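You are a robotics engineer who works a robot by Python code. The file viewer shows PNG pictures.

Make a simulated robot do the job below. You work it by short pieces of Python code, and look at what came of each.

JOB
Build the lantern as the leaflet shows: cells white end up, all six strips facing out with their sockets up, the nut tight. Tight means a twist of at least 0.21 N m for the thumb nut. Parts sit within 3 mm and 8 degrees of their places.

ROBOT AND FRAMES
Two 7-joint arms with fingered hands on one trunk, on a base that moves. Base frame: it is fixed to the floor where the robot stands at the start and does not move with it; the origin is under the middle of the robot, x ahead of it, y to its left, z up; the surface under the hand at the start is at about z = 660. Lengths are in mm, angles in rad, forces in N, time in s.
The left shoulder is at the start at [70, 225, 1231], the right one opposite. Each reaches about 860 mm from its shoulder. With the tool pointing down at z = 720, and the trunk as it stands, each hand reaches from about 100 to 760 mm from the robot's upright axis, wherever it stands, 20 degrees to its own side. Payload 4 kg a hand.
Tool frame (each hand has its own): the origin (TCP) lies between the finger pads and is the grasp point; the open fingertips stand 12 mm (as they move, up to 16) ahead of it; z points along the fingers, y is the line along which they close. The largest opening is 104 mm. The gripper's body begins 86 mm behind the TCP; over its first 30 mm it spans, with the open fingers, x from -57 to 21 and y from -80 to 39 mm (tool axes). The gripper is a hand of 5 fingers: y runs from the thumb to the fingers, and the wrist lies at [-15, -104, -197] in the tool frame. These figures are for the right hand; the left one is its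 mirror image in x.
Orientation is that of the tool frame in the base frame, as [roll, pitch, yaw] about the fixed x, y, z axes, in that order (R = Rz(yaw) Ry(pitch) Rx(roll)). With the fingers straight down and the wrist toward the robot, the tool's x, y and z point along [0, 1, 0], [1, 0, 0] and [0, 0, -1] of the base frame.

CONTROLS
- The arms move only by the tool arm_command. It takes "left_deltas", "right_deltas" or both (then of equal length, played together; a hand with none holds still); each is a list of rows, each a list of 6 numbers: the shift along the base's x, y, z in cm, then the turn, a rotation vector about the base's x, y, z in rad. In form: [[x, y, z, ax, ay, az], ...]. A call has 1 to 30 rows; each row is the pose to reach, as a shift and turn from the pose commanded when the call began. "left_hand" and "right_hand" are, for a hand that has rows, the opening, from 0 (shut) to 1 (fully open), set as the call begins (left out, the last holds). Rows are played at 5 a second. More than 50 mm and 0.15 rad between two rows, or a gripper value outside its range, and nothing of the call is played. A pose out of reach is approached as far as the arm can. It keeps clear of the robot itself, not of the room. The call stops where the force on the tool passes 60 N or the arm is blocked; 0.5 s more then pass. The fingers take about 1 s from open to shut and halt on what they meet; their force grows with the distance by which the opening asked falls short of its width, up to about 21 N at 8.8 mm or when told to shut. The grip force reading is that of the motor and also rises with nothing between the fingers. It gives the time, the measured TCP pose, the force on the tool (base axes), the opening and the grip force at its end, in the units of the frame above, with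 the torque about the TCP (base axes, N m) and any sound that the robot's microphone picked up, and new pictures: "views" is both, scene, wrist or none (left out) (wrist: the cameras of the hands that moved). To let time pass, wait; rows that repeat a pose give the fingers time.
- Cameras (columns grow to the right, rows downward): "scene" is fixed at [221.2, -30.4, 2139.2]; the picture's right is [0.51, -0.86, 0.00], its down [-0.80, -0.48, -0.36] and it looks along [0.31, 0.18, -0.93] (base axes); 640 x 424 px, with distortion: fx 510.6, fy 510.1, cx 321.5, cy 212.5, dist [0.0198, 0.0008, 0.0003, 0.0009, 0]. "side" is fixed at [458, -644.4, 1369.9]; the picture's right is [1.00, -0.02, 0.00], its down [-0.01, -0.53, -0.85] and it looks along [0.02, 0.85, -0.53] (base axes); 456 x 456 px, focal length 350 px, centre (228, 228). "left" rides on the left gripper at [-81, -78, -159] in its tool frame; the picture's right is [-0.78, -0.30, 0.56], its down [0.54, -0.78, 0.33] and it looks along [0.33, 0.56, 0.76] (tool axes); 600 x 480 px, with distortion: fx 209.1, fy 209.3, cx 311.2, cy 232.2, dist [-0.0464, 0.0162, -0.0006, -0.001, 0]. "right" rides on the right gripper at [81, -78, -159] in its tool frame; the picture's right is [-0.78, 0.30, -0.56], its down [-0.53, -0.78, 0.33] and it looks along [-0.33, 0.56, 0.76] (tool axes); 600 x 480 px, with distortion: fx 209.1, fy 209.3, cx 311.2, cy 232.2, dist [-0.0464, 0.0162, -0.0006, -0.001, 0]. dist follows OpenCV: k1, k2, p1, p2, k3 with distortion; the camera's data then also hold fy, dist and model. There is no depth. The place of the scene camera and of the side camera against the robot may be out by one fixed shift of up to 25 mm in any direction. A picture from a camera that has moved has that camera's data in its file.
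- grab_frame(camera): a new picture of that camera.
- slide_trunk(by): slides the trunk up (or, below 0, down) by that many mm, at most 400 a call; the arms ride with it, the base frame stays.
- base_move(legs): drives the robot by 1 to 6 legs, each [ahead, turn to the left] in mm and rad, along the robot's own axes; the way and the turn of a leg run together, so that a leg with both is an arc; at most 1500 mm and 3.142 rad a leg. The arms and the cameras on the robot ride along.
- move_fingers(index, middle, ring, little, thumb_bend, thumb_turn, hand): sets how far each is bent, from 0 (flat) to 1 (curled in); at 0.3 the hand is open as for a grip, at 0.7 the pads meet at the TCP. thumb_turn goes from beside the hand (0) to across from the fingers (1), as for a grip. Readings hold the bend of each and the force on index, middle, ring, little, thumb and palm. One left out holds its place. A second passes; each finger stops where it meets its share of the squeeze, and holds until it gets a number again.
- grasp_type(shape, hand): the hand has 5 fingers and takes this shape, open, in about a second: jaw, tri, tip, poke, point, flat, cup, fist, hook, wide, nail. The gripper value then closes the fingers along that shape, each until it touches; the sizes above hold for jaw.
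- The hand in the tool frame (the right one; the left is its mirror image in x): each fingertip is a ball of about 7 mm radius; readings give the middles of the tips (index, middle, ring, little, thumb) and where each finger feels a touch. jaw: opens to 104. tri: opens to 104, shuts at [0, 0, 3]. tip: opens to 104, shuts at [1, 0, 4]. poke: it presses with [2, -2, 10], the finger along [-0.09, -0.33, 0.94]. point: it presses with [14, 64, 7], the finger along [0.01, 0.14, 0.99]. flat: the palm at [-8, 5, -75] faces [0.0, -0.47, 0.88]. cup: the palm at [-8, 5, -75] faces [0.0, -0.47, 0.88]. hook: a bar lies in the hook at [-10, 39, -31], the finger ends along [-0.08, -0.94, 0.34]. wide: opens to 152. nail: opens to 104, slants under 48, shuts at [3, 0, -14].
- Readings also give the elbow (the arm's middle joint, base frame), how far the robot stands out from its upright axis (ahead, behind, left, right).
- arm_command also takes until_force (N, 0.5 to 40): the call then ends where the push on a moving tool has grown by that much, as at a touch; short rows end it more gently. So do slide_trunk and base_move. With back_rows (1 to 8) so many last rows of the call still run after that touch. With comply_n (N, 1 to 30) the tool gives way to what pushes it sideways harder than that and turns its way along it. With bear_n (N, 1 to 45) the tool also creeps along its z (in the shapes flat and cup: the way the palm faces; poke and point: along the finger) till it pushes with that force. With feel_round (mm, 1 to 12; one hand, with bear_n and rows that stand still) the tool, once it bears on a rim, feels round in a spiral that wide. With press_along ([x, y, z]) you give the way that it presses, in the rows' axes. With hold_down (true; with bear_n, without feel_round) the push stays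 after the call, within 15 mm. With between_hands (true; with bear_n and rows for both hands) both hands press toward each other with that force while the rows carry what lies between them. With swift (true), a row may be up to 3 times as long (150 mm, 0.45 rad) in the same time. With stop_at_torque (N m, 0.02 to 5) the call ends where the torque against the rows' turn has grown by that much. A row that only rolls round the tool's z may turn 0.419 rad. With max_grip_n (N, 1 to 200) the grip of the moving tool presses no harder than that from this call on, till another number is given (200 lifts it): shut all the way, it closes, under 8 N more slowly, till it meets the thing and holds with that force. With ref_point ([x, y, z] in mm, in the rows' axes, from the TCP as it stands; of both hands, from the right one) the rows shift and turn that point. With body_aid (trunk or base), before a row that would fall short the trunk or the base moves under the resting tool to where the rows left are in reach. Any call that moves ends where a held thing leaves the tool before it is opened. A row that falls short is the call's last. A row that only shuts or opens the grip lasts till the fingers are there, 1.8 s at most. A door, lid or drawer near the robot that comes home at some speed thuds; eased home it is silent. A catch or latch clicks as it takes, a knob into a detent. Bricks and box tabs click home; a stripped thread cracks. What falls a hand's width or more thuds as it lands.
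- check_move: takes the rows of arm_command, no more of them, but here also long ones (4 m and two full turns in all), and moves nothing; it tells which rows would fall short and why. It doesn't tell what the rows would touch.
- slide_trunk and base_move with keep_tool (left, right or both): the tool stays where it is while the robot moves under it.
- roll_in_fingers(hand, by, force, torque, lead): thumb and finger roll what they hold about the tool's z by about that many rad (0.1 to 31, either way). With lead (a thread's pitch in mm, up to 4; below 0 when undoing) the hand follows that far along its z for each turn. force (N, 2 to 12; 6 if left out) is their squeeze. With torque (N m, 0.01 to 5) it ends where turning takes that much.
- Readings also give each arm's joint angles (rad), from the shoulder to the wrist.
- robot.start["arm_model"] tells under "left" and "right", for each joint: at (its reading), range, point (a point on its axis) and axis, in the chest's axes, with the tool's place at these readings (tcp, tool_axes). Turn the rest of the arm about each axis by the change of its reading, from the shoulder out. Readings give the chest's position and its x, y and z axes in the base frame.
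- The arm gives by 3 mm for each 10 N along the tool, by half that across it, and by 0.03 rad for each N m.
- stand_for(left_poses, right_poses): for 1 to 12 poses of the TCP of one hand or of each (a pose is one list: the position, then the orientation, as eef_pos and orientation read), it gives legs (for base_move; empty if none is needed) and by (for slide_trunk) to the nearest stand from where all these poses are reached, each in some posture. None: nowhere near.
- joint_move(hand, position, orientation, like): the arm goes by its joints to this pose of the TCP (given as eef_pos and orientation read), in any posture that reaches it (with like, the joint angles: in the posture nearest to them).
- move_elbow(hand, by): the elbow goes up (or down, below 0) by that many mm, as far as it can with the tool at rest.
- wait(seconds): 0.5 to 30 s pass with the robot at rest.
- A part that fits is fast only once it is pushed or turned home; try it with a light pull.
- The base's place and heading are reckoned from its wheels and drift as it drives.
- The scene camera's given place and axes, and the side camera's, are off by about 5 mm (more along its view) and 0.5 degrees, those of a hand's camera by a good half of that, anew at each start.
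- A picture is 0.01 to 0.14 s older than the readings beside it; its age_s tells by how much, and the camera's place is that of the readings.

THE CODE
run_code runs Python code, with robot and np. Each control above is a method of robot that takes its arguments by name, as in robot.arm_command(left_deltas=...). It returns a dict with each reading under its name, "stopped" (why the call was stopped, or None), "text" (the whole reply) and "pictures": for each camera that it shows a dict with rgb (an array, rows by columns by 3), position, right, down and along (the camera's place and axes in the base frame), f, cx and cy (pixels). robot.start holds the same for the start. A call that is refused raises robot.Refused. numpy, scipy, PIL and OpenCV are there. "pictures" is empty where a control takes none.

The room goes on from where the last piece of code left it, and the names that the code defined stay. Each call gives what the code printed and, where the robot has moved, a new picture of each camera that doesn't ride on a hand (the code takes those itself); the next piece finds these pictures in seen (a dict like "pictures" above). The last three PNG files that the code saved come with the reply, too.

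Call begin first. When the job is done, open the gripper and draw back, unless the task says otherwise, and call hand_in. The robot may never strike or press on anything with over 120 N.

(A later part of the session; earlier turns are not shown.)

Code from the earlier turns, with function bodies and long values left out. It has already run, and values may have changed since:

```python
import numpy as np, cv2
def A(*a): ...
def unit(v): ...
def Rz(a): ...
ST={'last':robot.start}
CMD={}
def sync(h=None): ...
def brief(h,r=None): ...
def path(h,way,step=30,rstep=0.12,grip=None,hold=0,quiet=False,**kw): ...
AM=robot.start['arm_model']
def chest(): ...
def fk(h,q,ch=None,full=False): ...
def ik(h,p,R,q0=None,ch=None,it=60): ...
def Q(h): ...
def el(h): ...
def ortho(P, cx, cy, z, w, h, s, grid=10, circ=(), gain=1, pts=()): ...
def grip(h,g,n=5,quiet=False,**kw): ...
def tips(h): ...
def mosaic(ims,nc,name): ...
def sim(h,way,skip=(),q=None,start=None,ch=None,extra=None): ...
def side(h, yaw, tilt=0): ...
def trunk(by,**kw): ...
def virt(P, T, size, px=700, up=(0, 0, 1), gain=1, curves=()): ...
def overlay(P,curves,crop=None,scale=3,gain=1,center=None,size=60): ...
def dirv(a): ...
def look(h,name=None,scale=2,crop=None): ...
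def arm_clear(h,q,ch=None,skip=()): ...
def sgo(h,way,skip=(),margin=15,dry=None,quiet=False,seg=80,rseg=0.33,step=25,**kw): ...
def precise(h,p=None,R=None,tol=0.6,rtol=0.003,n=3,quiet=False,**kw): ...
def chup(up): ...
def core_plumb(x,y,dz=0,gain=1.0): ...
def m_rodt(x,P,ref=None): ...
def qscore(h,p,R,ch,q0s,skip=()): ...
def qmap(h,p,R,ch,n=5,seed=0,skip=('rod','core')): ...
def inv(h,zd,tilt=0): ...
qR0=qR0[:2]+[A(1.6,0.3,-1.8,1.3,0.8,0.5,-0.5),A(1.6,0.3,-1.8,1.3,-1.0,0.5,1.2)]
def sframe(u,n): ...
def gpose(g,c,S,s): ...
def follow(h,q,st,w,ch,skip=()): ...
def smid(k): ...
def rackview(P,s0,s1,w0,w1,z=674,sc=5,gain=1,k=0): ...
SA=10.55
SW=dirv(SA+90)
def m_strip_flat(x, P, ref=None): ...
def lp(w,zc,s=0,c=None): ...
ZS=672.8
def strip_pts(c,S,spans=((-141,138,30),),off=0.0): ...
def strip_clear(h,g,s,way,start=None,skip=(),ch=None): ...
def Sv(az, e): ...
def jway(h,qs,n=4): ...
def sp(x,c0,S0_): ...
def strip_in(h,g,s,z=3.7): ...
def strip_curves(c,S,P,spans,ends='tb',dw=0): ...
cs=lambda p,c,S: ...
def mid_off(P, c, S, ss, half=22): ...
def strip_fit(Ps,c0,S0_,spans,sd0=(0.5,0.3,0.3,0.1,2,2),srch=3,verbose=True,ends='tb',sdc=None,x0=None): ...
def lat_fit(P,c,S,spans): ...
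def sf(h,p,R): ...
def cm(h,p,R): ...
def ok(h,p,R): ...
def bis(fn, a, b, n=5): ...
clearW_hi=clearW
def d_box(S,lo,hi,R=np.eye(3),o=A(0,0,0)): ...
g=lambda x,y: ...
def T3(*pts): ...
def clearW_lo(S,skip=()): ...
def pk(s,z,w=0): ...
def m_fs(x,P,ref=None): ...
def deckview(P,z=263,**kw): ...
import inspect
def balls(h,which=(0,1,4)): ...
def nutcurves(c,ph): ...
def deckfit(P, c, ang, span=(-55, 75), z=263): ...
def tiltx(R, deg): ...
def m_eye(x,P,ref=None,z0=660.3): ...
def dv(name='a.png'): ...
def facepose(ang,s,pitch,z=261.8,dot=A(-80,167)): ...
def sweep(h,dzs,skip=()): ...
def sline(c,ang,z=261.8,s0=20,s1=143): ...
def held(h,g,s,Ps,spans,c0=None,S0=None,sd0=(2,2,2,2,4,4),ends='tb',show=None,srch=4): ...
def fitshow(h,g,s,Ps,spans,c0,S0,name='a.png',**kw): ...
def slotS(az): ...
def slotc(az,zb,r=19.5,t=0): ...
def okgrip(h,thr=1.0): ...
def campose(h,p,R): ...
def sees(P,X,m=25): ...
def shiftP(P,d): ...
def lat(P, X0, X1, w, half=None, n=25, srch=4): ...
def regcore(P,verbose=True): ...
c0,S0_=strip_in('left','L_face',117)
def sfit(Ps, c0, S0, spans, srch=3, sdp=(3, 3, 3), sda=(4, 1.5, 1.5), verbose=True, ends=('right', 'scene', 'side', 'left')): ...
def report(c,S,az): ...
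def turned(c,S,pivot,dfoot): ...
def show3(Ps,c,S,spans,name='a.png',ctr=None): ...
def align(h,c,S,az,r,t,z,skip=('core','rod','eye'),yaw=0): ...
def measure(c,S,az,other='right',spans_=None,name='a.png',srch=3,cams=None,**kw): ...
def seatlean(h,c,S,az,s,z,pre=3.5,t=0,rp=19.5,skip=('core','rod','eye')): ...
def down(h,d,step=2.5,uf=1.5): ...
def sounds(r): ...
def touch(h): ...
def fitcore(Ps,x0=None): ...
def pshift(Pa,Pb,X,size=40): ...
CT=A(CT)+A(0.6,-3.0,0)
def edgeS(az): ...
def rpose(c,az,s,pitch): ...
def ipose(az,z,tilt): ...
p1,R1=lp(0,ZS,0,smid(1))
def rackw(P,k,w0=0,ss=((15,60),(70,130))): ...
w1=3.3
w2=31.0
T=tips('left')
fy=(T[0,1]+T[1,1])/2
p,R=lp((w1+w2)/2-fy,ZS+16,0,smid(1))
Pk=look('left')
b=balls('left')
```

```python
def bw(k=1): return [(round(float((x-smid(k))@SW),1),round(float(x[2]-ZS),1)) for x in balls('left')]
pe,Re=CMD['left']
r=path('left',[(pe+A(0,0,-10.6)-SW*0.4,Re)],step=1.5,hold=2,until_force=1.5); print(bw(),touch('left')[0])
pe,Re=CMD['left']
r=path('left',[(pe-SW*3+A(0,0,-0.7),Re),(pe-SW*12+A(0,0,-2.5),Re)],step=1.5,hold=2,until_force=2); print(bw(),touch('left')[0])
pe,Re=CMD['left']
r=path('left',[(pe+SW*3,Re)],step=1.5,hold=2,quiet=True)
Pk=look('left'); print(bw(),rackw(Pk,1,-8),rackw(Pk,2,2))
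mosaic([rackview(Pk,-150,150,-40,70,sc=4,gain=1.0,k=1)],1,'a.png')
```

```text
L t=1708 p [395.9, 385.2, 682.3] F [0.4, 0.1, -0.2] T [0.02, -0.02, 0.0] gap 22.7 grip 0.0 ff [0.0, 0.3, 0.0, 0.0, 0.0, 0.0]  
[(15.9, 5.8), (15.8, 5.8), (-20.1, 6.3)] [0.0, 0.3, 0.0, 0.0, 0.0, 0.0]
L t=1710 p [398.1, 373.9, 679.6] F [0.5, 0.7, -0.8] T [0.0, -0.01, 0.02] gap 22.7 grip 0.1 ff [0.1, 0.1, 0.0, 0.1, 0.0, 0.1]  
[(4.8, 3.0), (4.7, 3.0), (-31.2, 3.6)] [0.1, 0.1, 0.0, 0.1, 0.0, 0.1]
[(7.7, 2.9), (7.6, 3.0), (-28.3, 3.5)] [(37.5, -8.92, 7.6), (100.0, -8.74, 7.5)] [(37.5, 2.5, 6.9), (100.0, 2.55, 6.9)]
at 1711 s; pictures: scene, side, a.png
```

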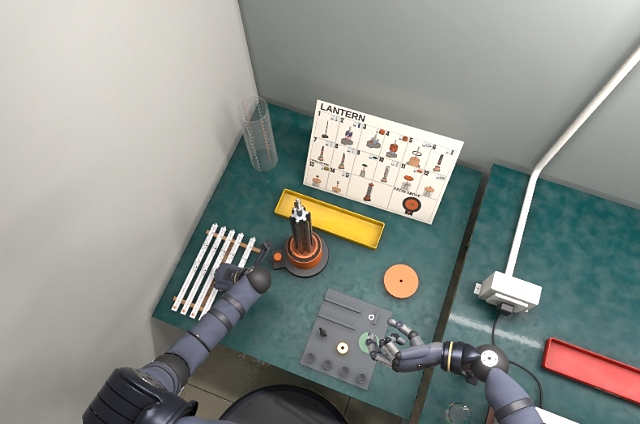

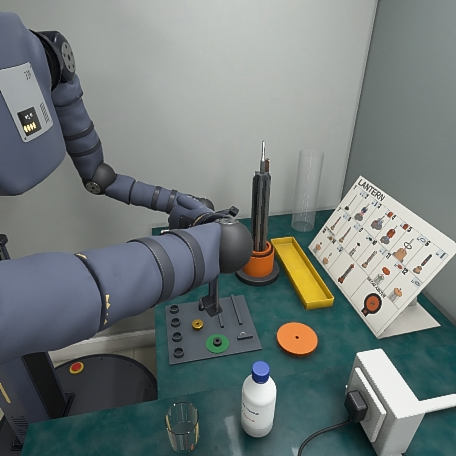

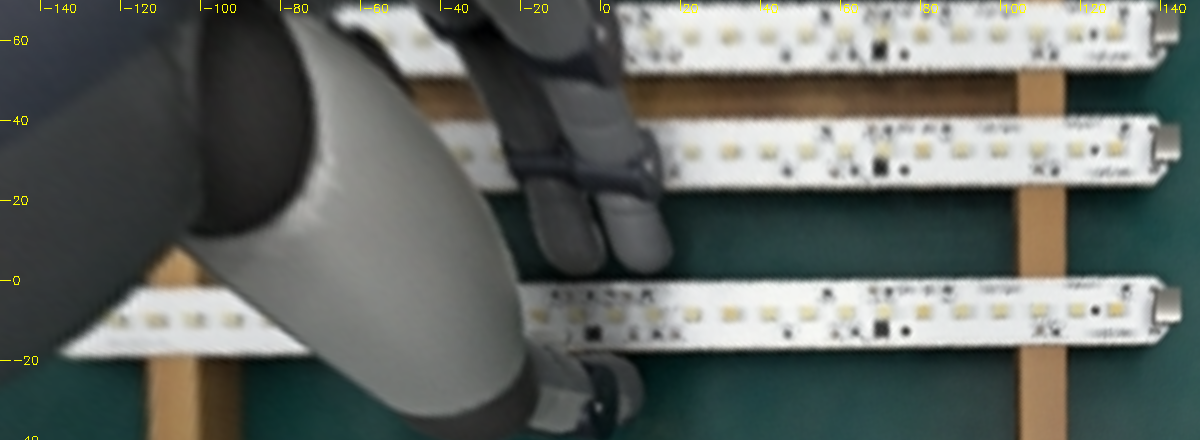

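```python
def pickfin(k,wc,s=0,zc=-0.3,n=6):
    T=tips('left'); midy=((T[0,1]+T[1,1])/2-6.7+T[4,1]+8.1)/2
    p,R=lp(wc-midy,ZS+zc,s,smid(k)); p=p+A(0,0,0.4)
    precise('left',p,R,skip=('table','slab'),tol=0.35)
    print('before closing',bw(k))
    grip('left',0.0,n=7,max_grip_n=n); print(touch('left'))
    pe,Re=CMD['left']; path('left',[(pe+A(0,0,7),Re)],step=1.5,hold=3); print(touch('left'))
pickfin(1,-9)
Pk=look('left')
mosaic([rackview(Pk,-150,150,-40,70,sc=4,gain=1.0,k=1,z=680)],1,'a.png')
```

```text
precise left 2 [395.1 377.5 676.4] err [-0.05  0.13  0.09] [-0.09 -0.05  0.09]
before closing [(8.5, -0.6), (8.3, -0.6), (-27.5, 0.1)]
L t=1715 p [395.2, 377.3, 675.4] F [0.2, 0.8, -0.4] T [0.02, -0.01, -0.01] gap 13.7 grip 6.0 ff [2.3, 2.9, 0.1, 0.1, 5.1, 0.0]  
[[2.3, 2.9, 0.1, 0.1, 5.1, 0.0], [[-8.3, 13.1, 3.5], [8.7, 11.5, 4.2], [25.0, -6.7, -63.2], [35.9, -8.1, -67.9], [-0.8, -14.5, 3.2]], [[-8.2, 7.4, 3.2], [9.5, 7.3, 3.0], None, None, [-0.3, -8.0, 2.6]]]
L t=1717 p [395.0, 379.8, 682.6] F [-0.2, 0.2, -0.3] T [-0.01, 0.0, 0.03] gap 13.7 grip 6.2 ff [2.3, 2.7, 0.1, 0.1, 5.1, 0.0]  
[[2.3, 2.7, 0.1, 0.1, 5.1, 0.0], [[-8.3, 13.1, 3.5], [8.7, 11.5, 4.2], [25.0, -5.3, -65.2], [36.9, -6.5, -71.0], [-0.8, -14.5, 3.2]], [[-8.9, 6.3, 2.8], [8.2, 7.0, 3.2], None, None, [0.8, -8.6, 3.0]]]
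at 1717 s; pictures: scene, side, a.png
```

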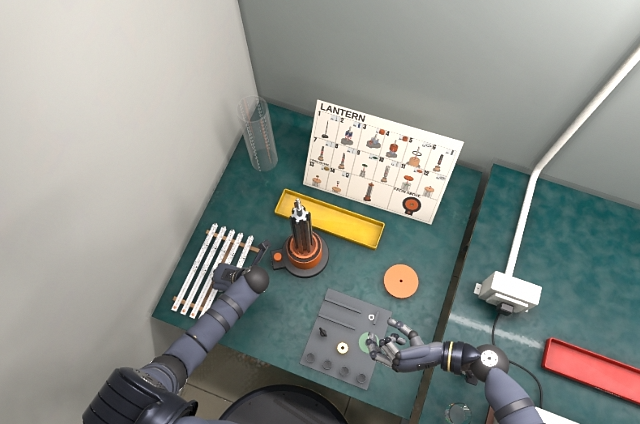

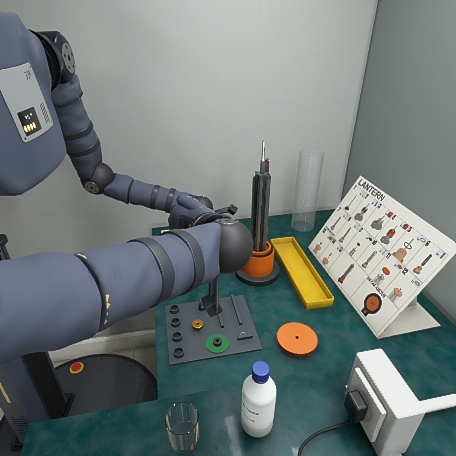

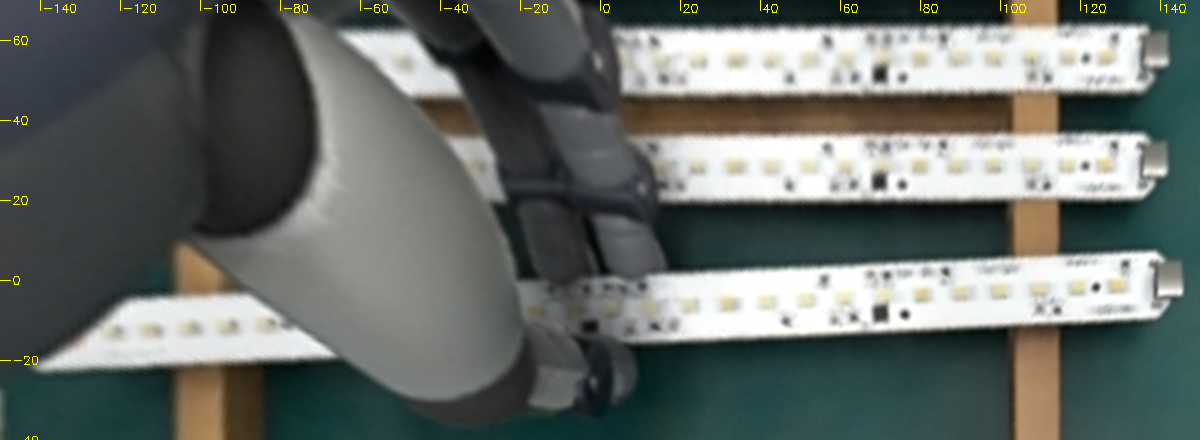

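```python
clearW=clearW_lo
cE=A(249,150,661)+dirv(10)*70
wayT=[(A(388,370,725),side('left',8,90)),(A(360,290,728),side('left',-40,90)),(A(340,225,728),side('left',-100,90)),(cE+A(0,0,64),side('left',-172.7,90))]
sgo('left',wayT,skip=('table','slab'),dry=(Q('left'),CMD['left'],None),seg=60); print(strip_clear('left','L',0,wayT[1:],start=wayT[0],skip=('table','slab')))
for w in wayT:
    sgo('left',[w],skip=('table','slab'),step=12,seg=60); t=touch('left'); print(t[0],t[2]); assert t[0][4]>2
```

```text
dry [318. 162. 725.] (28.0, 'slab') 0 elbow moves [-15, -15, -15, -7, -15] [-0.16  0.51 -0.37  1.72  1.03 -1.1  -1.25] elbow [  40.  380. 1000.] arm/body 60 155
(13.6, 'knob')
L t=1718 p [389.2, 368.6, 725.5] F [-0.9, 0.0, -1.1] T [-0.01, 0.0, 0.0] gap 13.7 grip 6.3 ff [2.1, 3.1, 0.0, 0.0, 5.1, 0.0]  
  q [-0.024  0.258 -0.162  1.546 -0.365 -1.669  1.857] elbow [83.6, 308.9, 968.4] out [514.0, 270.0, 421.0, 548.0] chest z 1290.2 clear (np.float64(49.60083073400813), 'slab')
[2.1, 3.1, 0.0, 0.0, 5.1, 0.0] [[-8.2, 6.7, 3.3], [8.9, 7.4, 3.6], None, None, [1.5, -9.3, 2.6]]
Traceback (most recent call last):
  File "code302", line 7, in <module>
    sgo('left',[w],skip=('table','slab'),step=12,seg=60); t=touch('left'); print(t[0],t[2]); assert t[0][4]>2
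    ~~~^^^^^^^^^^^^^^^^^^^^^^^^^^^^^^^^^^^^^^^^^^^^^^^^^
  File "code71", line 49, in sgo
    mv(h,[w],skip=skip,margin=margin-4,quiet=True,step=step,**kw)
    ~~^^^^^^^^^^^^^^^^^^^^^^^^^^^^^^^^^^^^^^^^^^^^^^^^^^^^^^^^^^^
RuntimeError: stopped stopped in row 3 (left hand): the held thing left the tool; the commanded pose is now the measured one
at 1721 s; pictures: scene, side
```

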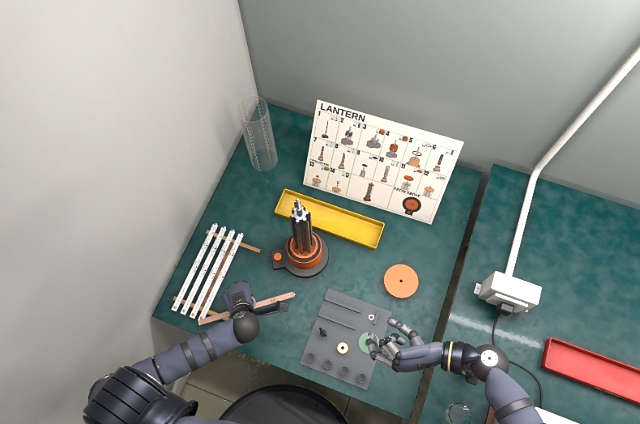

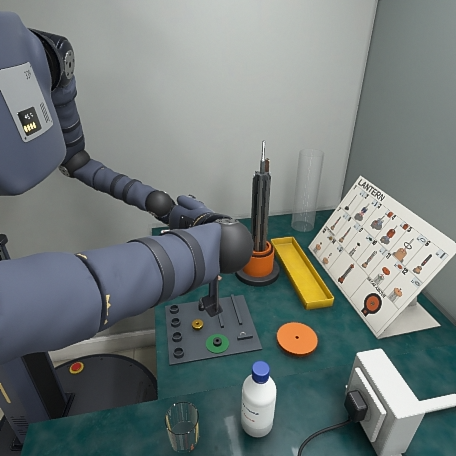

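```python
print(sounds(ST['last']), touch('left')); brief('left'); el('left')
sync('left'); pe,Re=CMD['left']
grip('left',0.25,n=4,quiet=True)
Pk=look('left')
sgo('left',[(pe+A(0,0,40),Re)],skip=('table','slab'),step=15)
Pk2=look('left'); Pc_=look('scene'); Ps_=look('side')
mosaic([ortho(P,350,290,662,300,300,2.5,grid=20,gain=1.2) for P in (Pk2,Pc_)],2,'a.png')
```

```text
[] [[0.0, 0.1, 0.1, 0.0, 0.0, 0.1], [[-8.8, 7.3, 5.5], [9.4, 5.5, 4.6], [23.8, -6.7, -54.6], [37.9, -9.2, -61.7], [-0.3, -7.6, 2.5]], [[-8.7, 7.3, 2.3], [9.3, 6.1, 0.2], None, None, [1.1, -8.7, 2.4]]]
L t=1721 p [361.5, 293.9, 726.5] F [-0.2, 0.0, -0.2] T [0.0, 0.02, 0.02] gap 0.0 grip 2.1 ff [0.0, 0.1, 0.1, 0.0, 0.0, 0.1] STOP: stopped in row 3 (left hand): the held thing left the tool; the commanded pose is now the measured one 
  q [-0.232  0.457 -0.44   1.82  -0.356 -1.354  1.559] elbow [20.5, 361.9, 994.2] out [515.0, 270.0, 438.0, 549.0] chest z 1288.3 clear (np.float64(47.99626064638176), 'slab')
L t=1724 p [362.1, 294.2, 766.3] F [0.3, -0.4, -0.8] T [-0.01, 0.02, 0.0] gap 25.5 grip 0.1 ff [0.0, 0.0, 0.0, 0.0, 0.1, 0.1]  
  q [-0.243  0.478 -0.408  1.953 -0.325 -1.456  1.499] elbow [17.4, 368.7, 997.1] out [514.0, 270.0, 444.0, 548.0] chest z 1288.3 clear (np.float64(66.9366942765864), 'lwall')
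at 1724 s; pictures: scene, side, a.png
```

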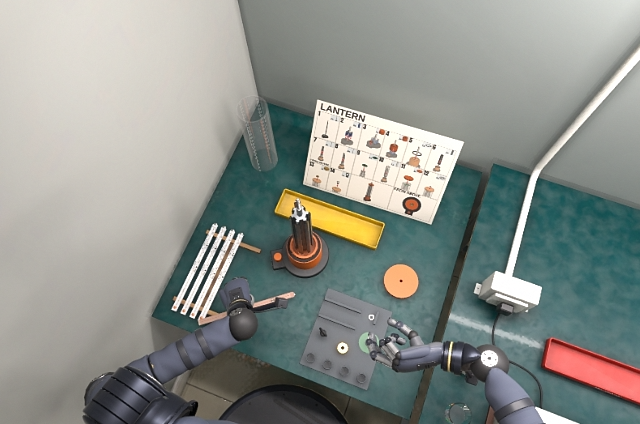

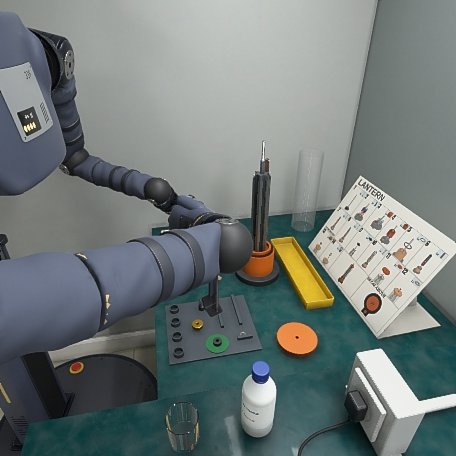

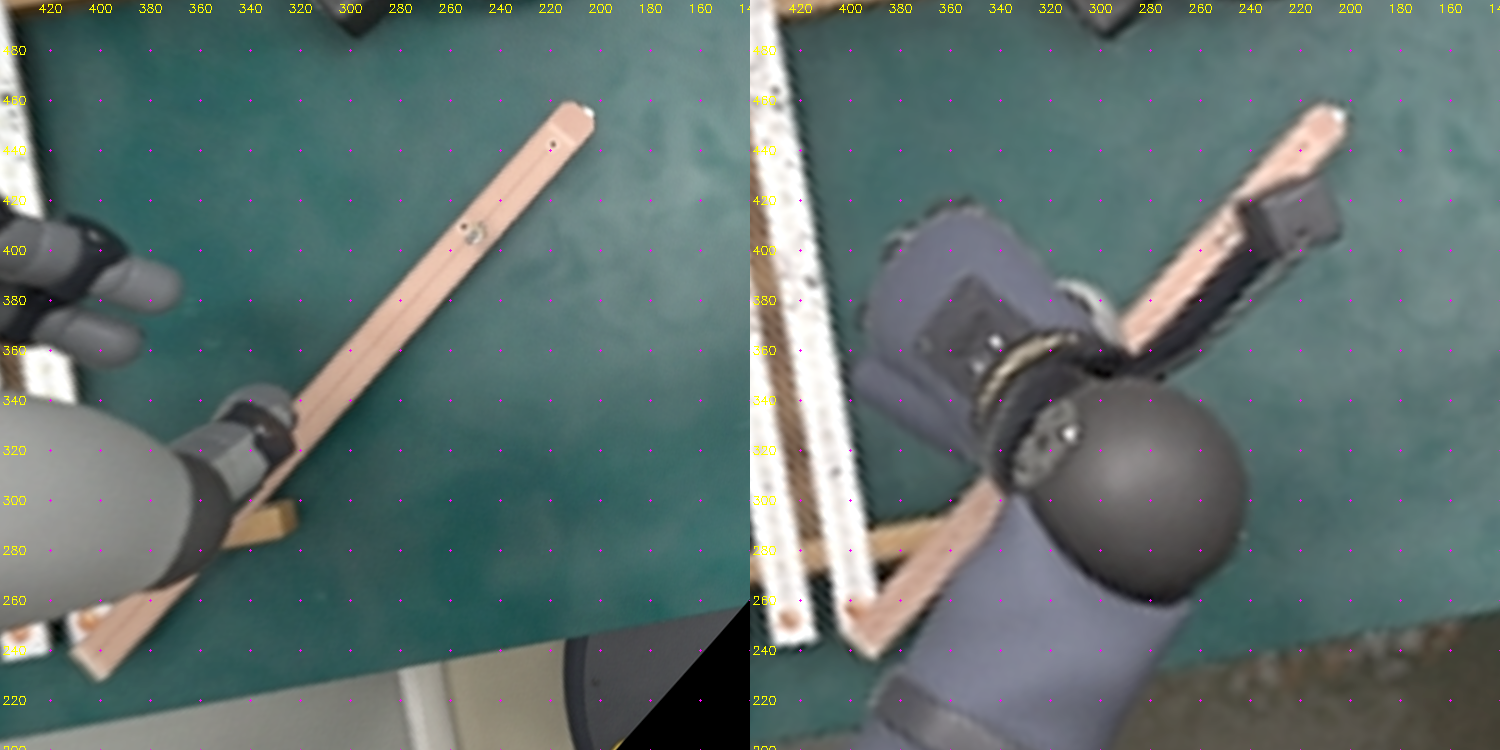

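```python
def lpose(c,az,s,pitch):   # left hand, fingers on top, thumb below
    R=tiltx(side('left',az,90),90-pitch); return A(c)+dirv(az)*s-R[:,2]*3.7,R
print(lpose(A(303,222,662),205,115,15)[1].round(2))
clearW=clearW_lo
for cz in (1290,1370):
  ch=chup(cz-chest()[0][2]); dz=cz-chest()[0][2]
  st=(CMD['left'][0]+A(0,0,dz),CMD['left'][1])
  for cE,az in ((A(303,222,662),205),(A(312,180,662),200),(A(305,190,662),215)):
    r0=sgo('left',[(A(330,230,740),side('left',-100,90)),(cE+A(0,0,40),side('left',az,90))],skip=('table','slab'),dry=(Q('left'),st,ch),quiet=True)
    for pitch in (10,25):
        p,R=lpose(cE,az,115,pitch); pre=p-R[:,2]*30
        print(cz,cE,az,pitch,p.round(),end=' ')
        sgo('left',[(A(200,200,760),tiltx(side('left',az,90),25)),(pre+A(-15,0,60),R),(pre,R),(p,R)],skip=('table',),dry=(r0[0],r0[1],ch))
```

```text
[[ 0.91  0.11  0.41]
 [ 0.42 -0.23 -0.88]
 [-0.    0.97 -0.26]]
1290 [303. 222. 662.] 205 10 [197. 177. 663.] dry [197. 177. 663.] (34.5, 'slab') 0.413 elbow moves [] [-0.02  0.33 -0.87  0.27  2.8  -1.95 -2.94] elbow [ 77. 317. 973.] arm/body 45 122
1290 [303. 222. 662.] 205 25 [197. 176. 664.] dry [197. 176. 664.] (32.7, 'slab') 0.204 elbow moves [9, 10] [-0.14  0.32 -0.3   0.44  2.46 -1.77 -2.8 ] elbow [ 46. 322. 975.] arm/body 42 126
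1290 [312. 180. 662.] 200 10 [203. 144. 663.] dry [203. 144. 663.] (23.3, 'slab') 0.349 elbow moves [-15] [ 0.04  0.28 -0.93  0.22  2.8  -1.95 -2.94] elbow [ 94. 300. 969.] arm/body 27 105
1290 [312. 180. 662.] 200 25 [203. 144. 664.] dry [203. 144. 664.] (-40.1, 'slab') 0.053 elbow moves [-15, 9, 9] [ 0.11  0.21 -0.38  0.09  2.35 -1.93 -2.94] elbow [124. 286. 970.] arm/body -4 91
1290 [305. 190. 662.] 215 10 [209. 127. 663.] dry [209. 127. 663.] (34.5, 'slab') 0.168 elbow moves [-15, 23] [-0.06  0.14 -0.13  0.2   2.41 -1.95 -2.94] elbow [ 70. 269. 963.] arm/body 74 78
1290 [305. 190. 662.] 215 25 [209. 127. 664.] dry [209. 127. 664.] (16.5, 'slab') 0.011 elbow moves [-15] [-0.03  0.12  0.42  0.15  1.82 -1.85 -2.94] elbow [ 78. 270. 963.] arm/body 74 79
1370 [303. 222. 662.] 205 10 [197. 177. 663.] dry [197. 177. 663.] (34.5, 'slab') 0.452 elbow moves [-15, -27] [ 0.03  0.23 -0.31  0.09  2.49 -1.95 -2.88] elbow [  97.  294. 1048.] arm/body 76 100
1370 [303. 222. 662.] 205 25 [197. 176. 664.] dry [197. 176. 664.] (34.5, 'slab') 0.294 elbow moves [-15, -7] [-0.15  0.26 -0.08  0.44  2.28 -1.75 -2.77] elbow [  40.  307. 1052.] arm/body 84 112
1370 [312. 180. 662.] 200 10 [203. 144. 663.] dry [203. 144. 663.] (34.5, 'slab') 0.443 elbow moves [-15, -27] [ 0.06  0.2  -0.36  0.09  2.43 -1.95 -2.88] elbow [ 108.  283. 1047.] arm/body 62 90
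1370 [312. 180. 662.] 200 25 [203. 144. 664.] dry [203. 144. 664.] (34.5, 'slab') 0.279 elbow moves [-15, -7] [-0.13  0.18  0.13  0.44  1.97 -1.78 -2.75] elbow [  49.  286. 1046.] arm/body 73 93
1370 [305. 190. 662.] 215 10 [209. 127. 663.] dry [209. 127. 663.] (34.5, 'slab') 0.381 elbow moves [-27, 9] [-0.03  0.07  0.69  0.17  1.58 -1.9  -2.94] elbow [  74.  261. 1042.] arm/body 98 71
1370 [305. 190. 662.] 215 25 [209. 127. 664.] dry [209. 127. 664.] (34.5, 'slab') 0.223 elbow moves [-27] [-0.04  0.08  0.65  0.18  1.58 -1.74 -2.94] elbow [  74.  263. 1042.] arm/body 96 72
at 1724 s; pictures: none, as the robot has not moved
```

```python
print(qR0.round(2), Q('right').round(2), np.array(AM['right']['range']).round(2).tolist())
def rfoot(c,az,s,pitch):  # right hand, thumb on top, tool x toward the socket
    x=dirv(az); z=dirv(az+90)*np.cos(np.radians(pitch))+A(0,0,-np.sin(np.radians(pitch)))
    R=np.c_[x,np.cross(z,x),z]; return A(c)+dirv(az)*s-z*3.7,R
HR=(A(400,90,850),side('right',85,0))
for cz in (1200,1280):
  ch=chup(cz-chest()[0][2])
  qs=[]
  for seed in range(3):
      r_=qmap('right',*HR,ch,n=6,seed=seed)
      if r_ is not None and not any(np.abs(r_[1]-q).max()<0.5 for q in qs): qs.append(r_[1])
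  for q in qs:
    print(cz,'normal',q.round(2),fk('right',q,ch,True)[2][3].round())
    for ye,az in ((150,5),(220,5),(150,-10)):
        cE=A(277-0.186*ye,ye,661.5)+dirv(az)*66
        p,R=rfoot(cE,az,-110,15)
        m1,e1,q1=sim('right',[(p+A(0,-25,70),R)],('table',),q=q,start=HR,ch=ch)
        m2,e2,q2=sim('right',[(p-R[:,2]*30,R),(p,R)],('table',),q=q1,start=(p+A(0,-25,70),R),ch=ch)
        print('   ',ye,az,p.round(),m1,round(e1,3),m2,round(e2,3),q2.round(2),fk('right',q2,ch,True)[2][3].round())
```

```text
Traceback (most recent call last):
  File "code305", line 2, in <module>
    print(qR0.round(2), Q('right').round(2), np.array(AM['right']['range']).round(2).tolist())
          ^^^^^^^^^
AttributeError: 'list' object has no attribute 'round'. Did you mean: 'count'?
at 1724 s; pictures: none, as the robot has not moved
```

```python
print(np.round(qR0,2), Q('right').round(2), np.array(AM['right']['range']).round(2).tolist())
def rfoot(c,az,s,pitch):  # right hand, thumb on top, tool x toward the socket
    x=dirv(az); z=dirv(az+90)*np.cos(np.radians(pitch))+A(0,0,-np.sin(np.radians(pitch)))
    R=np.c_[x,np.cross(z,x),z]; return A(c)+dirv(az)*s-z*3.7,R
HR=(A(400,90,850),side('right',85,0))
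for cz in (1200,1280):
  ch=chup(cz-chest()[0][2])
  qs=[]
  for seed in range(3):
      r_=qmap('right',*HR,ch,n=6,seed=seed)
      if r_ is not None and not any(np.abs(r_[1]-q).max()<0.5 for q in qs): qs.append(r_[1])
  for q in qs:
    print(cz,'normal',q.round(2),fk('right',q,ch,True)[2][3].round())
    for ye,az in ((150,5),(220,5),(150,-10)):
        cE=A(277-0.186*ye,ye,661.5)+dirv(az)*66
        p,R=rfoot(cE,az,-110,15)
        m1,e1,q1=sim('right',[(p+A(0,-25,70),R)],('table',),q=q,start=HR,ch=ch)
        m2,e2,q2=sim('right',[(p-R[:,2]*30,R),(p,R)],('table',),q=q1,start=(p+A(0,-25,70),R),ch=ch)
        print('   ',ye,az,p.round(),m1,round(e1,3),m2,round(e2,3),q2.round(2),fk('right',q2,ch,True)[2][3].round())
```

```text
[[ 1.6   0.   -1.45  1.3  -2.1   1.2  -1.3 ]
 [ 1.6   0.2  -1.6   1.4  -1.3   0.6  -2.  ]
 [ 1.6   0.3  -1.8   1.3   0.8   0.5  -0.5 ]
 [ 1.6   0.3  -1.8   1.3  -1.    0.5   1.2 ]] [ 1.14  0.94 -1.56  1.78 -0.48  0.98  0.07] [[-1.15, 2.97], [-0.4, 2.57], [-2.57, 2.57], [0.03, 2.51], [-2.86, 2.86], [-2.01, 2.01], [-3.0, 3.0]]
1200 normal [ 0.02  0.39 -0.91  1.76 -2.26 -0.14 -2.19] [  89. -338.  889.]
    150 5 [206. 143. 662.] (-14.4, 'column') 0.016 (25.7, 'slab') 0.0 [-0.31  0.05 -0.73  1.68 -2.72  1.06 -1.12] [ -17. -228.  881.]
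    220 5 [193. 213. 662.] (-57.0, 'column') 0.163 (-57.3, 'column') 0.146 [-0.45 -0.34 -0.42  1.46 -2.8   1.05 -1.58] [ -47. -108.  914.]
    150 -10 [205. 154. 662.] (-56.7, 'column') 0.121 (-59.0, 'column') 0.103 [-0.64 -0.34 -0.31  1.65 -2.8   0.95 -1.56] [ -99. -110.  941.]
1200 normal [-0.05  0.33 -0.81  1.76  0.06  0.09  1.7 ] [  68. -320.  883.]
    150 5 [206. 143. 662.] (31.2, 'slab') 0.0 (25.7, 'slab') 0.0 [-0.28  0.08 -0.77  1.68  0.44 -1.04  2.07] [  -8. -239.  879.]
    220 5 [193. 213. 662.] (13.0, 'column') 0.0 (8.1, 'column') 0.0 [-0.32 -0.14 -0.76  1.53  0.27 -1.02  2.04] [ -19. -168.  887.]
    150 -10 [205. 154. 662.] (4.3, 'column') 0.0 (-7.2, 'column') 0.0 [-0.52 -0.11 -0.61  1.69  0.21 -0.91  2.08] [ -78. -179.  908.]
1280 normal [ 0.2   0.4  -1.2   1.44 -2.26 -0.47 -2.05] [ 138. -336.  976.]
    150 5 [206. 143. 662.] (-25.1, 'column') 0.001 (-16.6, 'column') 0.0 [-0.38 -0.23 -0.37  1.34 -2.75  0.97 -1.61] [ -30. -145.  975.]
    220 5 [193. 213. 662.] (-56.1, 'column') 0.098 (-55.8, 'column') 0.079 [-0.33 -0.34 -0.41  1.14 -2.8   0.84 -1.6 ] [ -12. -108.  982.]
    150 -10 [205. 154. 662.] (-57.7, 'column') 0.055 (-55.6, 'column') 0.036 [-0.5  -0.34 -0.27  1.35 -2.8   0.77 -1.58] [ -62. -111. 1000.]
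1280 normal [ 0.54  0.43 -1.72  1.44  1.43  0.77  0.86] [ 225. -346. 1014.]
    150 5 [206. 143. 662.] (28.2, 'slab') 0.043 (25.6, 'slab') 0.025 [ 0.83 -0.04 -2.5   1.34  2.8   0.33  1.43] [ 303. -202. 1047.]
    220 5 [193. 213. 662.] (22.9, 'slab') 0.092 (25.4, 'slab') 0.073 [ 0.76 -0.2  -2.51  1.15  2.8   0.28  1.49] [ 278. -149. 1035.]
    150 -10 [205. 154. 662.] (33.0, 'slab') 0.083 (25.2, 'slab') 0.033 [ 0.76 -0.07 -2.51  1.35  2.8   0.57  1.61] [ 284. -190. 1031.]
at 1724 s; pictures: none, as the robot has not moved
```

```python
u0=unit(A(455,207,664)-A(243,393,675.8)); S0f=sframe(u0,A(0,0,-1)); c0f=A(349,300,669.9)
spf={'left':((0,135,24),),'scene':((-138,-100,6),(30,135,10))}
Pk3=look('left')
cf,Sf=sfit([Pk,Pk2,Pc_],c0f,S0f,spf,srch=4,sdp=(1,3,0.5),sda=(1,0.3,2),ends=())
print(cf.round(1),Sf.round(3), np.degrees(np.arctan2(Sf[1,0],Sf[0,0])))
mosaic([overlay(P,strip_curves(cf,Sf,P,spf[P['h']],'tb'),center=cf+Sf[:,0]*20,size=s,scale=400/s) for P,s in ((Pk,130),(Pc_,60))],2,'a.png')
```

```text
fit [-0.04  1.17  0.12  0.14 -5.15 -1.6   0.49  0.52 -0.98] n 124 med px 0.05
[349.9 302.9 657.1] [[ 0.763 -0.639 -0.098]
 [-0.633 -0.77   0.087]
 [-0.131 -0.005 -0.991]] -39.64678917112564
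at 1724 s; pictures: a.png
```

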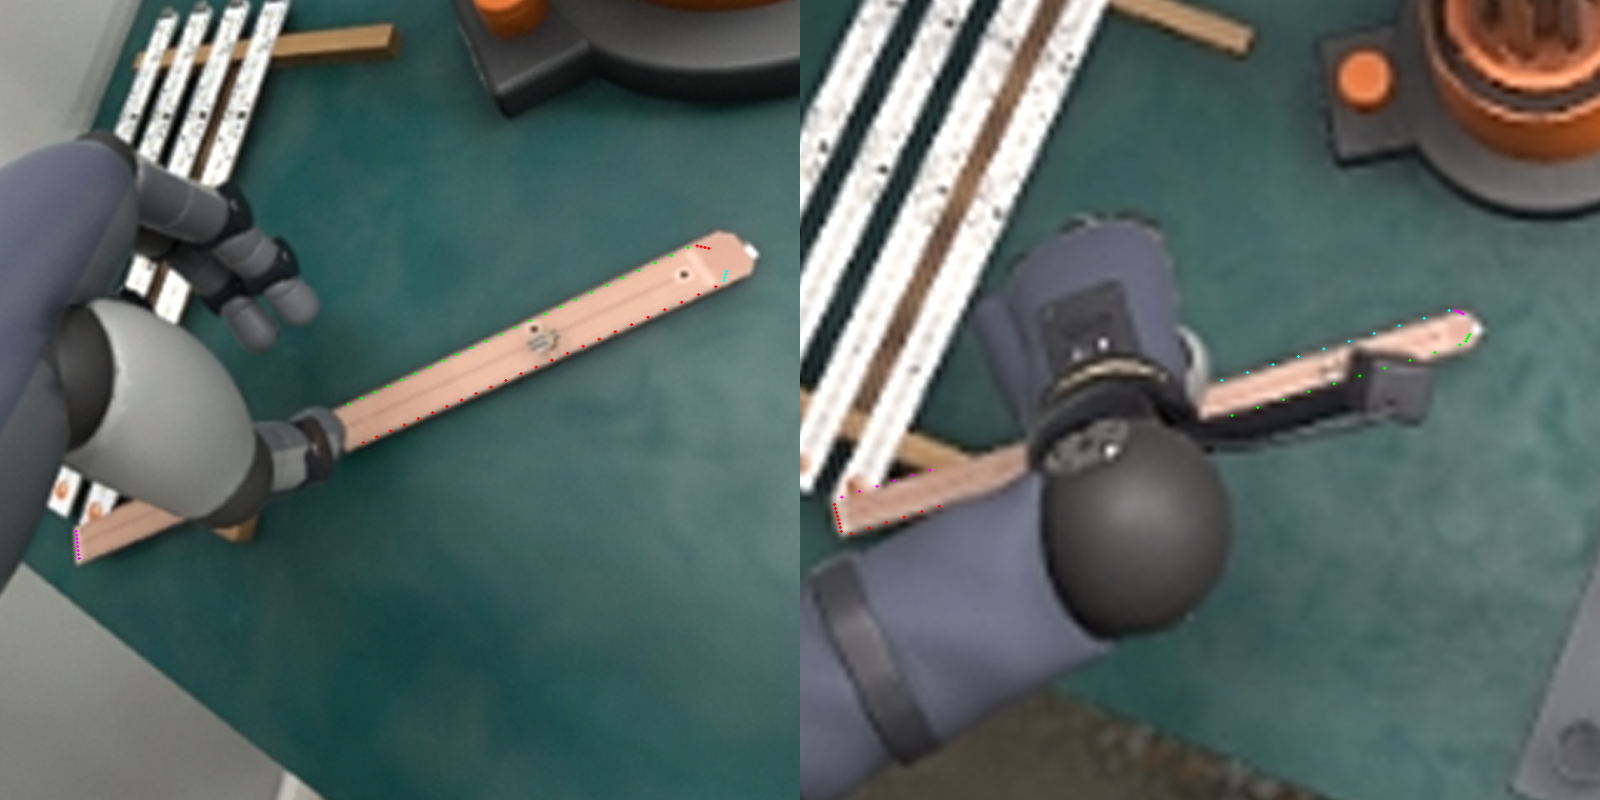

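```python
spf={'left':((0,135,24),),'scene':((-138,-100,6),(30,135,10))}
for P in (Pk,Pk2,Pc_):
    cf,Sf=sfit([P],c0f,S0f,spf,srch=4,sdp=(0.01,3,0.01),sda=(0.01,0.01,2),ends=())
    print(cf.round(1), np.degrees(np.arctan2(Sf[1,0],Sf[0,0])).round(1))
cf,Sf=sfit([Pk2],c0f,S0f,spf,srch=4,sdp=(0.01,3,0.01),sda=(0.01,0.01,2),ends=())
mosaic([overlay(P,strip_curves(cf,Sf,P,((-138,135,40),),'tb'),center=cf+Sf[:,0]*20,size=s,scale=400/s) for P,s in ((Pk,130),(Pk2,130))],2,'a.png')
```

```text
fit [ 0.    1.59  0.   -0.   -0.   -0.08 -0.13] n 48 med px 0.03
[348.1 298.9 669.9] -41.2
fit [ 0.    0.7   0.   -0.   -0.   -0.12 -0.05] n 48 med px 0.02
[348.7 299.7 669.9] -41.1
fit [ 0.    1.29  0.   -0.   -0.   -0.25 -0.63] n 29 med px 0.24
[348.6 299.5 669.9] -41.0
fit [ 0.    0.7   0.   -0.   -0.   -0.12 -0.05] n 48 med px 0.02
at 1724 s; pictures: a.png
```

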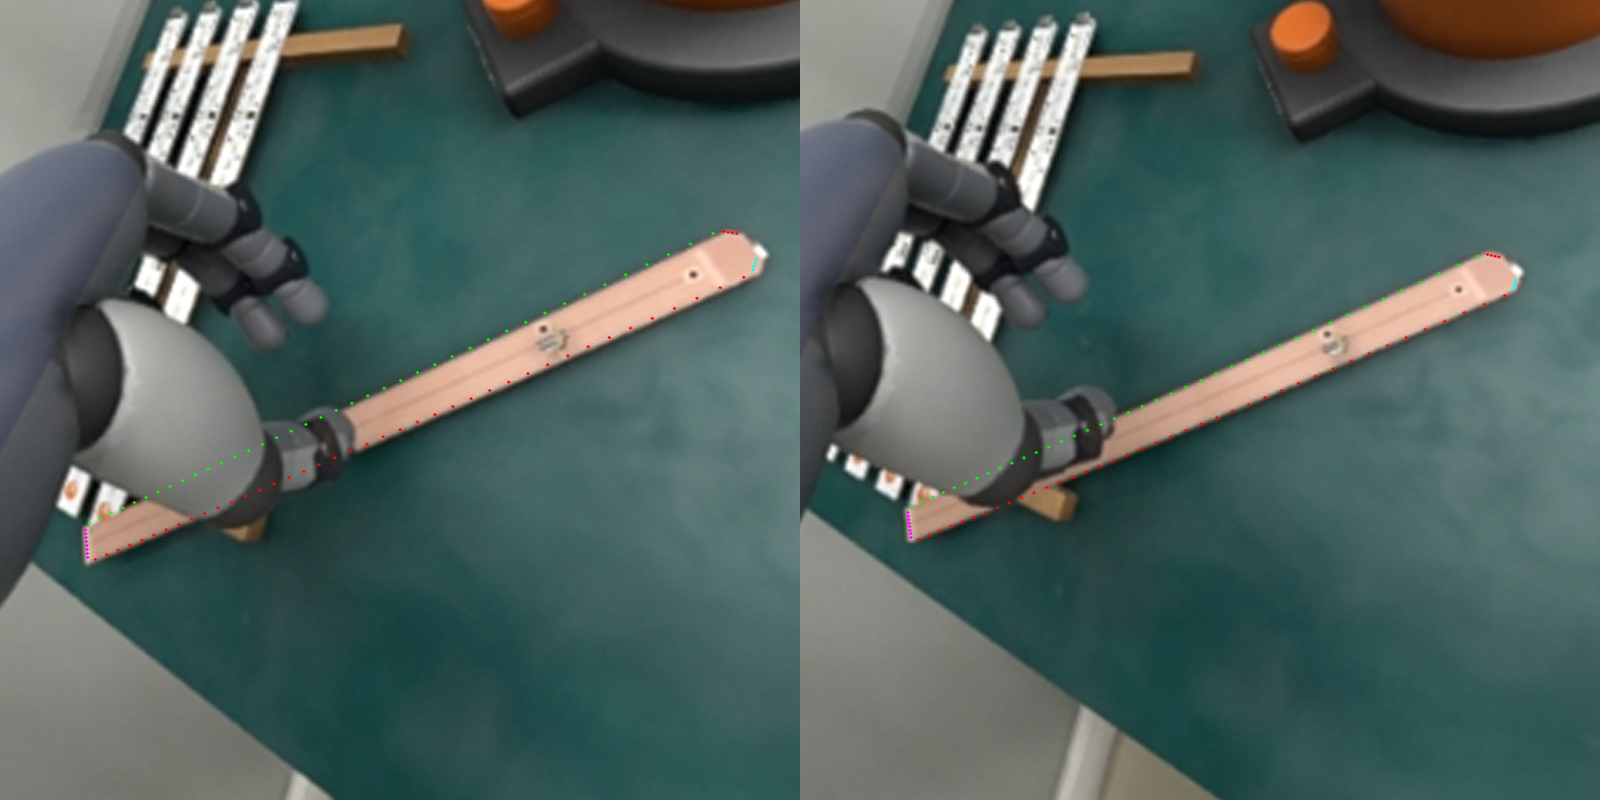

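```python
cf=A(348.4,299.3,669.9); uf=Sf[:,0]; zf=Sf[:,2]
Rf=np.c_[-uf,np.cross(zf,-uf),zf]
T=tips('left'); midy=((T[0,1]+T[1,1])/2-6.7+T[4,1]+8.1)/2; print(T[[0,1,4]],midy)
pf=cf+uf*(-8)-Rf@A(0,midy,3.6)
precise('left',pf+A(0,0,25),Rf,skip=('table','slab'))
pe,Re=CMD['left']; r=path('left',[(pe+A(0,0,-23),Re)],step=3,hold=2,until_force=2,quiet=True); print(r['stopped'])
precise('left',pf,Rf,skip=('table','slab'),tol=0.35)
print([ (Sf.T@(b-cf)).round(1) for b in balls('left')], touch('left')[0])
grip('left',0.0,n=9,max_grip_n=2.5); print(touch('left'))
pe,Re=CMD['left']; path('left',[(pe+A(0,0,8),Re)],step=1.5,hold=3); print(touch('left'))
Pk=look('left')
c0,S0_=strip_in('left','L',-8)
mosaic([overlay(Pk,strip_curves(c0,S0_,Pk,((-138,135,40),),'tb'),center=c0+S0_[:,0]*20,size=130,scale=3.2)],1,'a.png')
```

```text
[[ -8.8  19.5   4.5]
 [  7.8  20.3   3.6]
 [ -0.2 -21.    3.7]] 0.14999999999999947
precise left 2 [342.4 304.3 698.8] err [-0.09 -0.52  0.56] [ 0.09  0.09 -0.03]
None
Traceback (most recent call last):
  File "code309", line 8, in <module>
    precise('left',pf,Rf,skip=('table','slab'),tol=0.35)
    ~~~~~~~^^^^^^^^^^^^^^^^^^^^^^^^^^^^^^^^^^^^^^^^^^^^^
  File "code73", line 11, in precise
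    if np.linalg.norm(p-CMD[h][0])>1e-6 or np.abs(R-CMD[h][1]).max()>1e-6: mv(h,(p,R),quiet=True,hold=1,**kw)
                                                                           ~~^^^^^^^^^^^^^^^^^^^^^^^^^^^^^^^^
RuntimeError: CLEAR (-3.0, 'slab')
at 1729 s; pictures: scene, side
```

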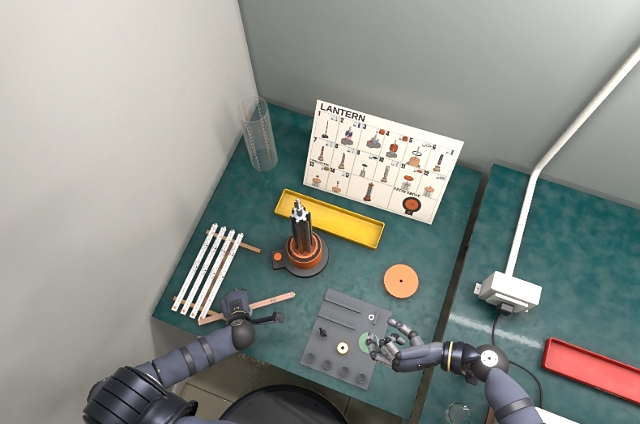

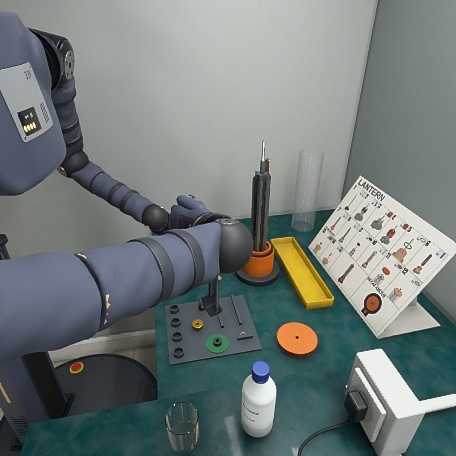

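```python
clearW=clearW_hi
precise('left',pf,Rf,skip=('table',),tol=0.35)
print([ (Sf.T@(b-cf)).round(1) for b in balls('left')], touch('left')[0])
grip('left',0.0,n=9,max_grip_n=2.5); print(touch('left'))
pe,Re=CMD['left']; path('left',[(pe+A(0,0,8),Re)],step=1.5,hold=3); print(touch('left'))
Pk=look('left')
c0,S0_=strip_in('left','L',-8)
mosaic([overlay(Pk,strip_curves(c0,S0_,Pk,((-138,135,40),),'tb'),center=c0+S0_[:,0]*20,size=130,scale=3.2)],1,'a.png')
```

```text
precise left 2 [342.4 304.3 673.8] err [0.57 0.53 0.44] [ 0.09  0.05 -0.05]
[array([  0.9, -20.1,   0.5]), array([-15.7, -20.9,  -0.5]), array([-7.8, 20.4, -0.3])] [0.1, 0.0, 0.1, 0.0, 0.0, 0.0]
L t=1734 p [342.5, 305.0, 674.1] F [0.7, -0.5, 0.3] T [0.01, -0.01, -0.04] gap 13.4 grip 2.6 ff [1.2, 1.7, 0.1, 0.1, 2.8, 0.0]  
[[1.2, 1.7, 0.1, 0.1, 2.8, 0.0], [[-8.9, 13.2, 4.2], [8.2, 12.6, 3.7], [25.1, -7.2, -59.9], [36.4, -8.4, -66.5], [0.0, -15.5, 2.8]], [[-8.8, 7.9, 3.9], [8.7, 6.9, 4.1], None, None, [0.3, -9.1, 2.8]]]
L t=1736 p [343.4, 304.7, 682.1] F [-0.4, 0.6, -0.9] T [-0.02, 0.0, -0.02] gap 10.4 grip 2.4 ff [1.6, 1.2, 0.0, 0.0, 2.6, 0.0]  
[[1.6, 1.2, 0.0, 0.0, 2.6, 0.0], [[-8.9, 13.2, 4.2], [7.5, 13.0, 5.4], [25.1, -7.2, -59.9], [36.4, -8.4, -66.5], [-0.4, -15.3, 3.4]], [[-8.9, 6.6, 3.8], [7.7, 7.1, 3.8], None, None, [-0.2, -9.4, 4.3]]]
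at 1737 s; pictures: scene, side, a.png
```

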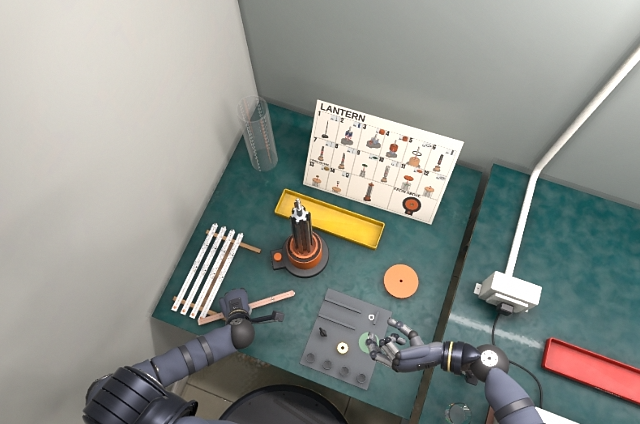

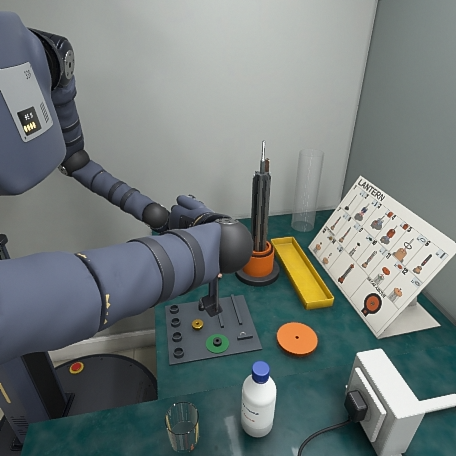

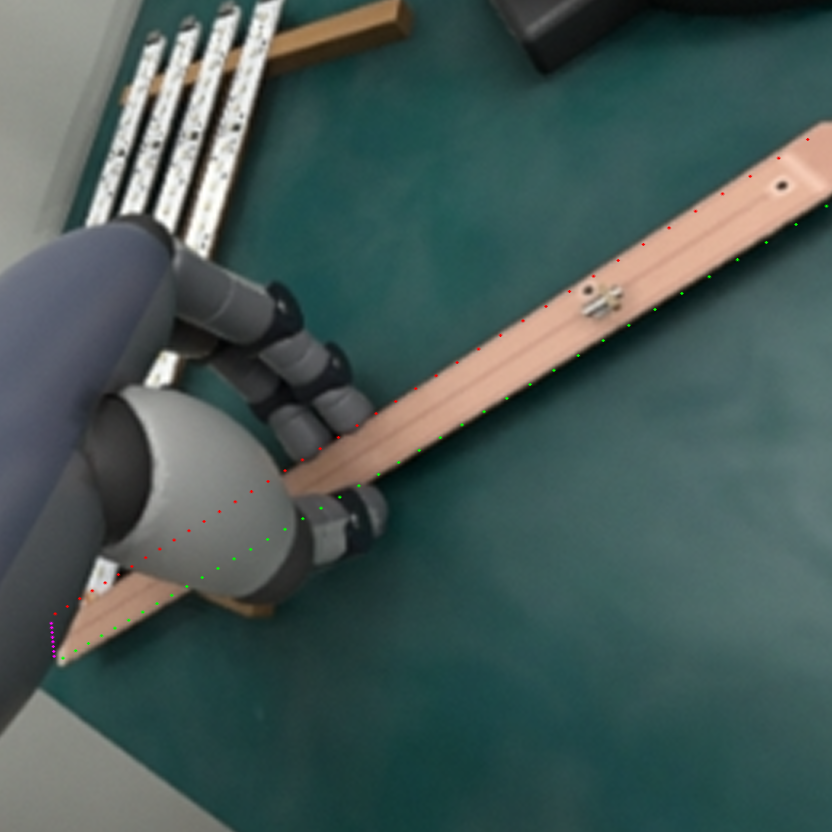

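```python
for ye,az in ((150,12),(175,12),(200,12)):
    cE=A(277-0.186*ye,ye,661.5)+dirv(az)*66
    pE=cE+dirv(az)*(-8)+A(0,0,13)
    wayT=[(A(345,250,683),Rz(14)@Rf),(A(330,205,680),side('left',-5,90)),(pE+A(0,0,2),side('left',az,90))]
    print(ye,az,end=' '); sgo('left',wayT,skip=('table',),dry=(Q('left'),CMD['left'],None),seg=50)
    clearW=clearW_lo
    p,R=rfoot(cE,az,-110,15)
    for cz in (1200,1280):
        q=ik('right',p,R,q0=A(-0.28,0.08,-0.77,1.68,0.44,-1.04,2.07),ch=chup(cz-chest()[0][2]))
        q=q[0] if isinstance(q,tuple) else q
        print('    right',cz,q.round(2),fk('right',q,chup(cz-chest()[0][2]),True)[2][3].round(),np.round(arm_clear('right',q,chup(cz-chest()[0][2]),('table',))))
    clearW=clearW_hi
```

```text
150 12 dry [306. 162. 676.] (53.3, 'mat') 0 elbow moves [] [-0.15 -0.12 -0.39  1.43 -0.69 -1.73  2.21] elbow [ 41. 178. 963.] arm/body 129 -3
    right 1200 [-0.21  0.11 -0.79  1.66  0.53 -1.11  1.98] [  16. -247.  875.] [92. 18.]
    right 1280 [-0.14  0.06 -0.81  1.32  0.64 -0.89  1.82] [  39. -233.  951.] [93. 38.]
175 12 dry [301. 187. 676.] (73.9, 'mat') 0 elbow moves [] [-0.17 -0.07 -0.36  1.48 -0.66 -1.72  2.18] elbow [ 32. 193. 962.] arm/body 130 9
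    right 1200 [-0.2   0.05 -0.82  1.62  0.48 -1.1   2.01] [  17. -227.  874.] [77. 14.]
    right 1280 [-0.13  0.01 -0.83  1.27  0.6  -0.87  1.84] [  41. -213.  951.] [78. 26.]
200 12 dry [297. 212. 676.] (77.4, 'mat') 0 elbow moves [] [-0.2  -0.03 -0.33  1.53 -0.63 -1.7   2.15] elbow [ 24. 209. 962.] arm/body 134 22
    right 1200 [-0.2  -0.01 -0.84  1.56  0.44 -1.08  2.03] [  19. -207.  874.] [61.  6.]
    right 1280 [-0.12 -0.05 -0.84  1.21  0.56 -0.85  1.87] [  43. -193.  952.] [64.  9.]
at 1737 s; pictures: none, as the robot has not moved
```

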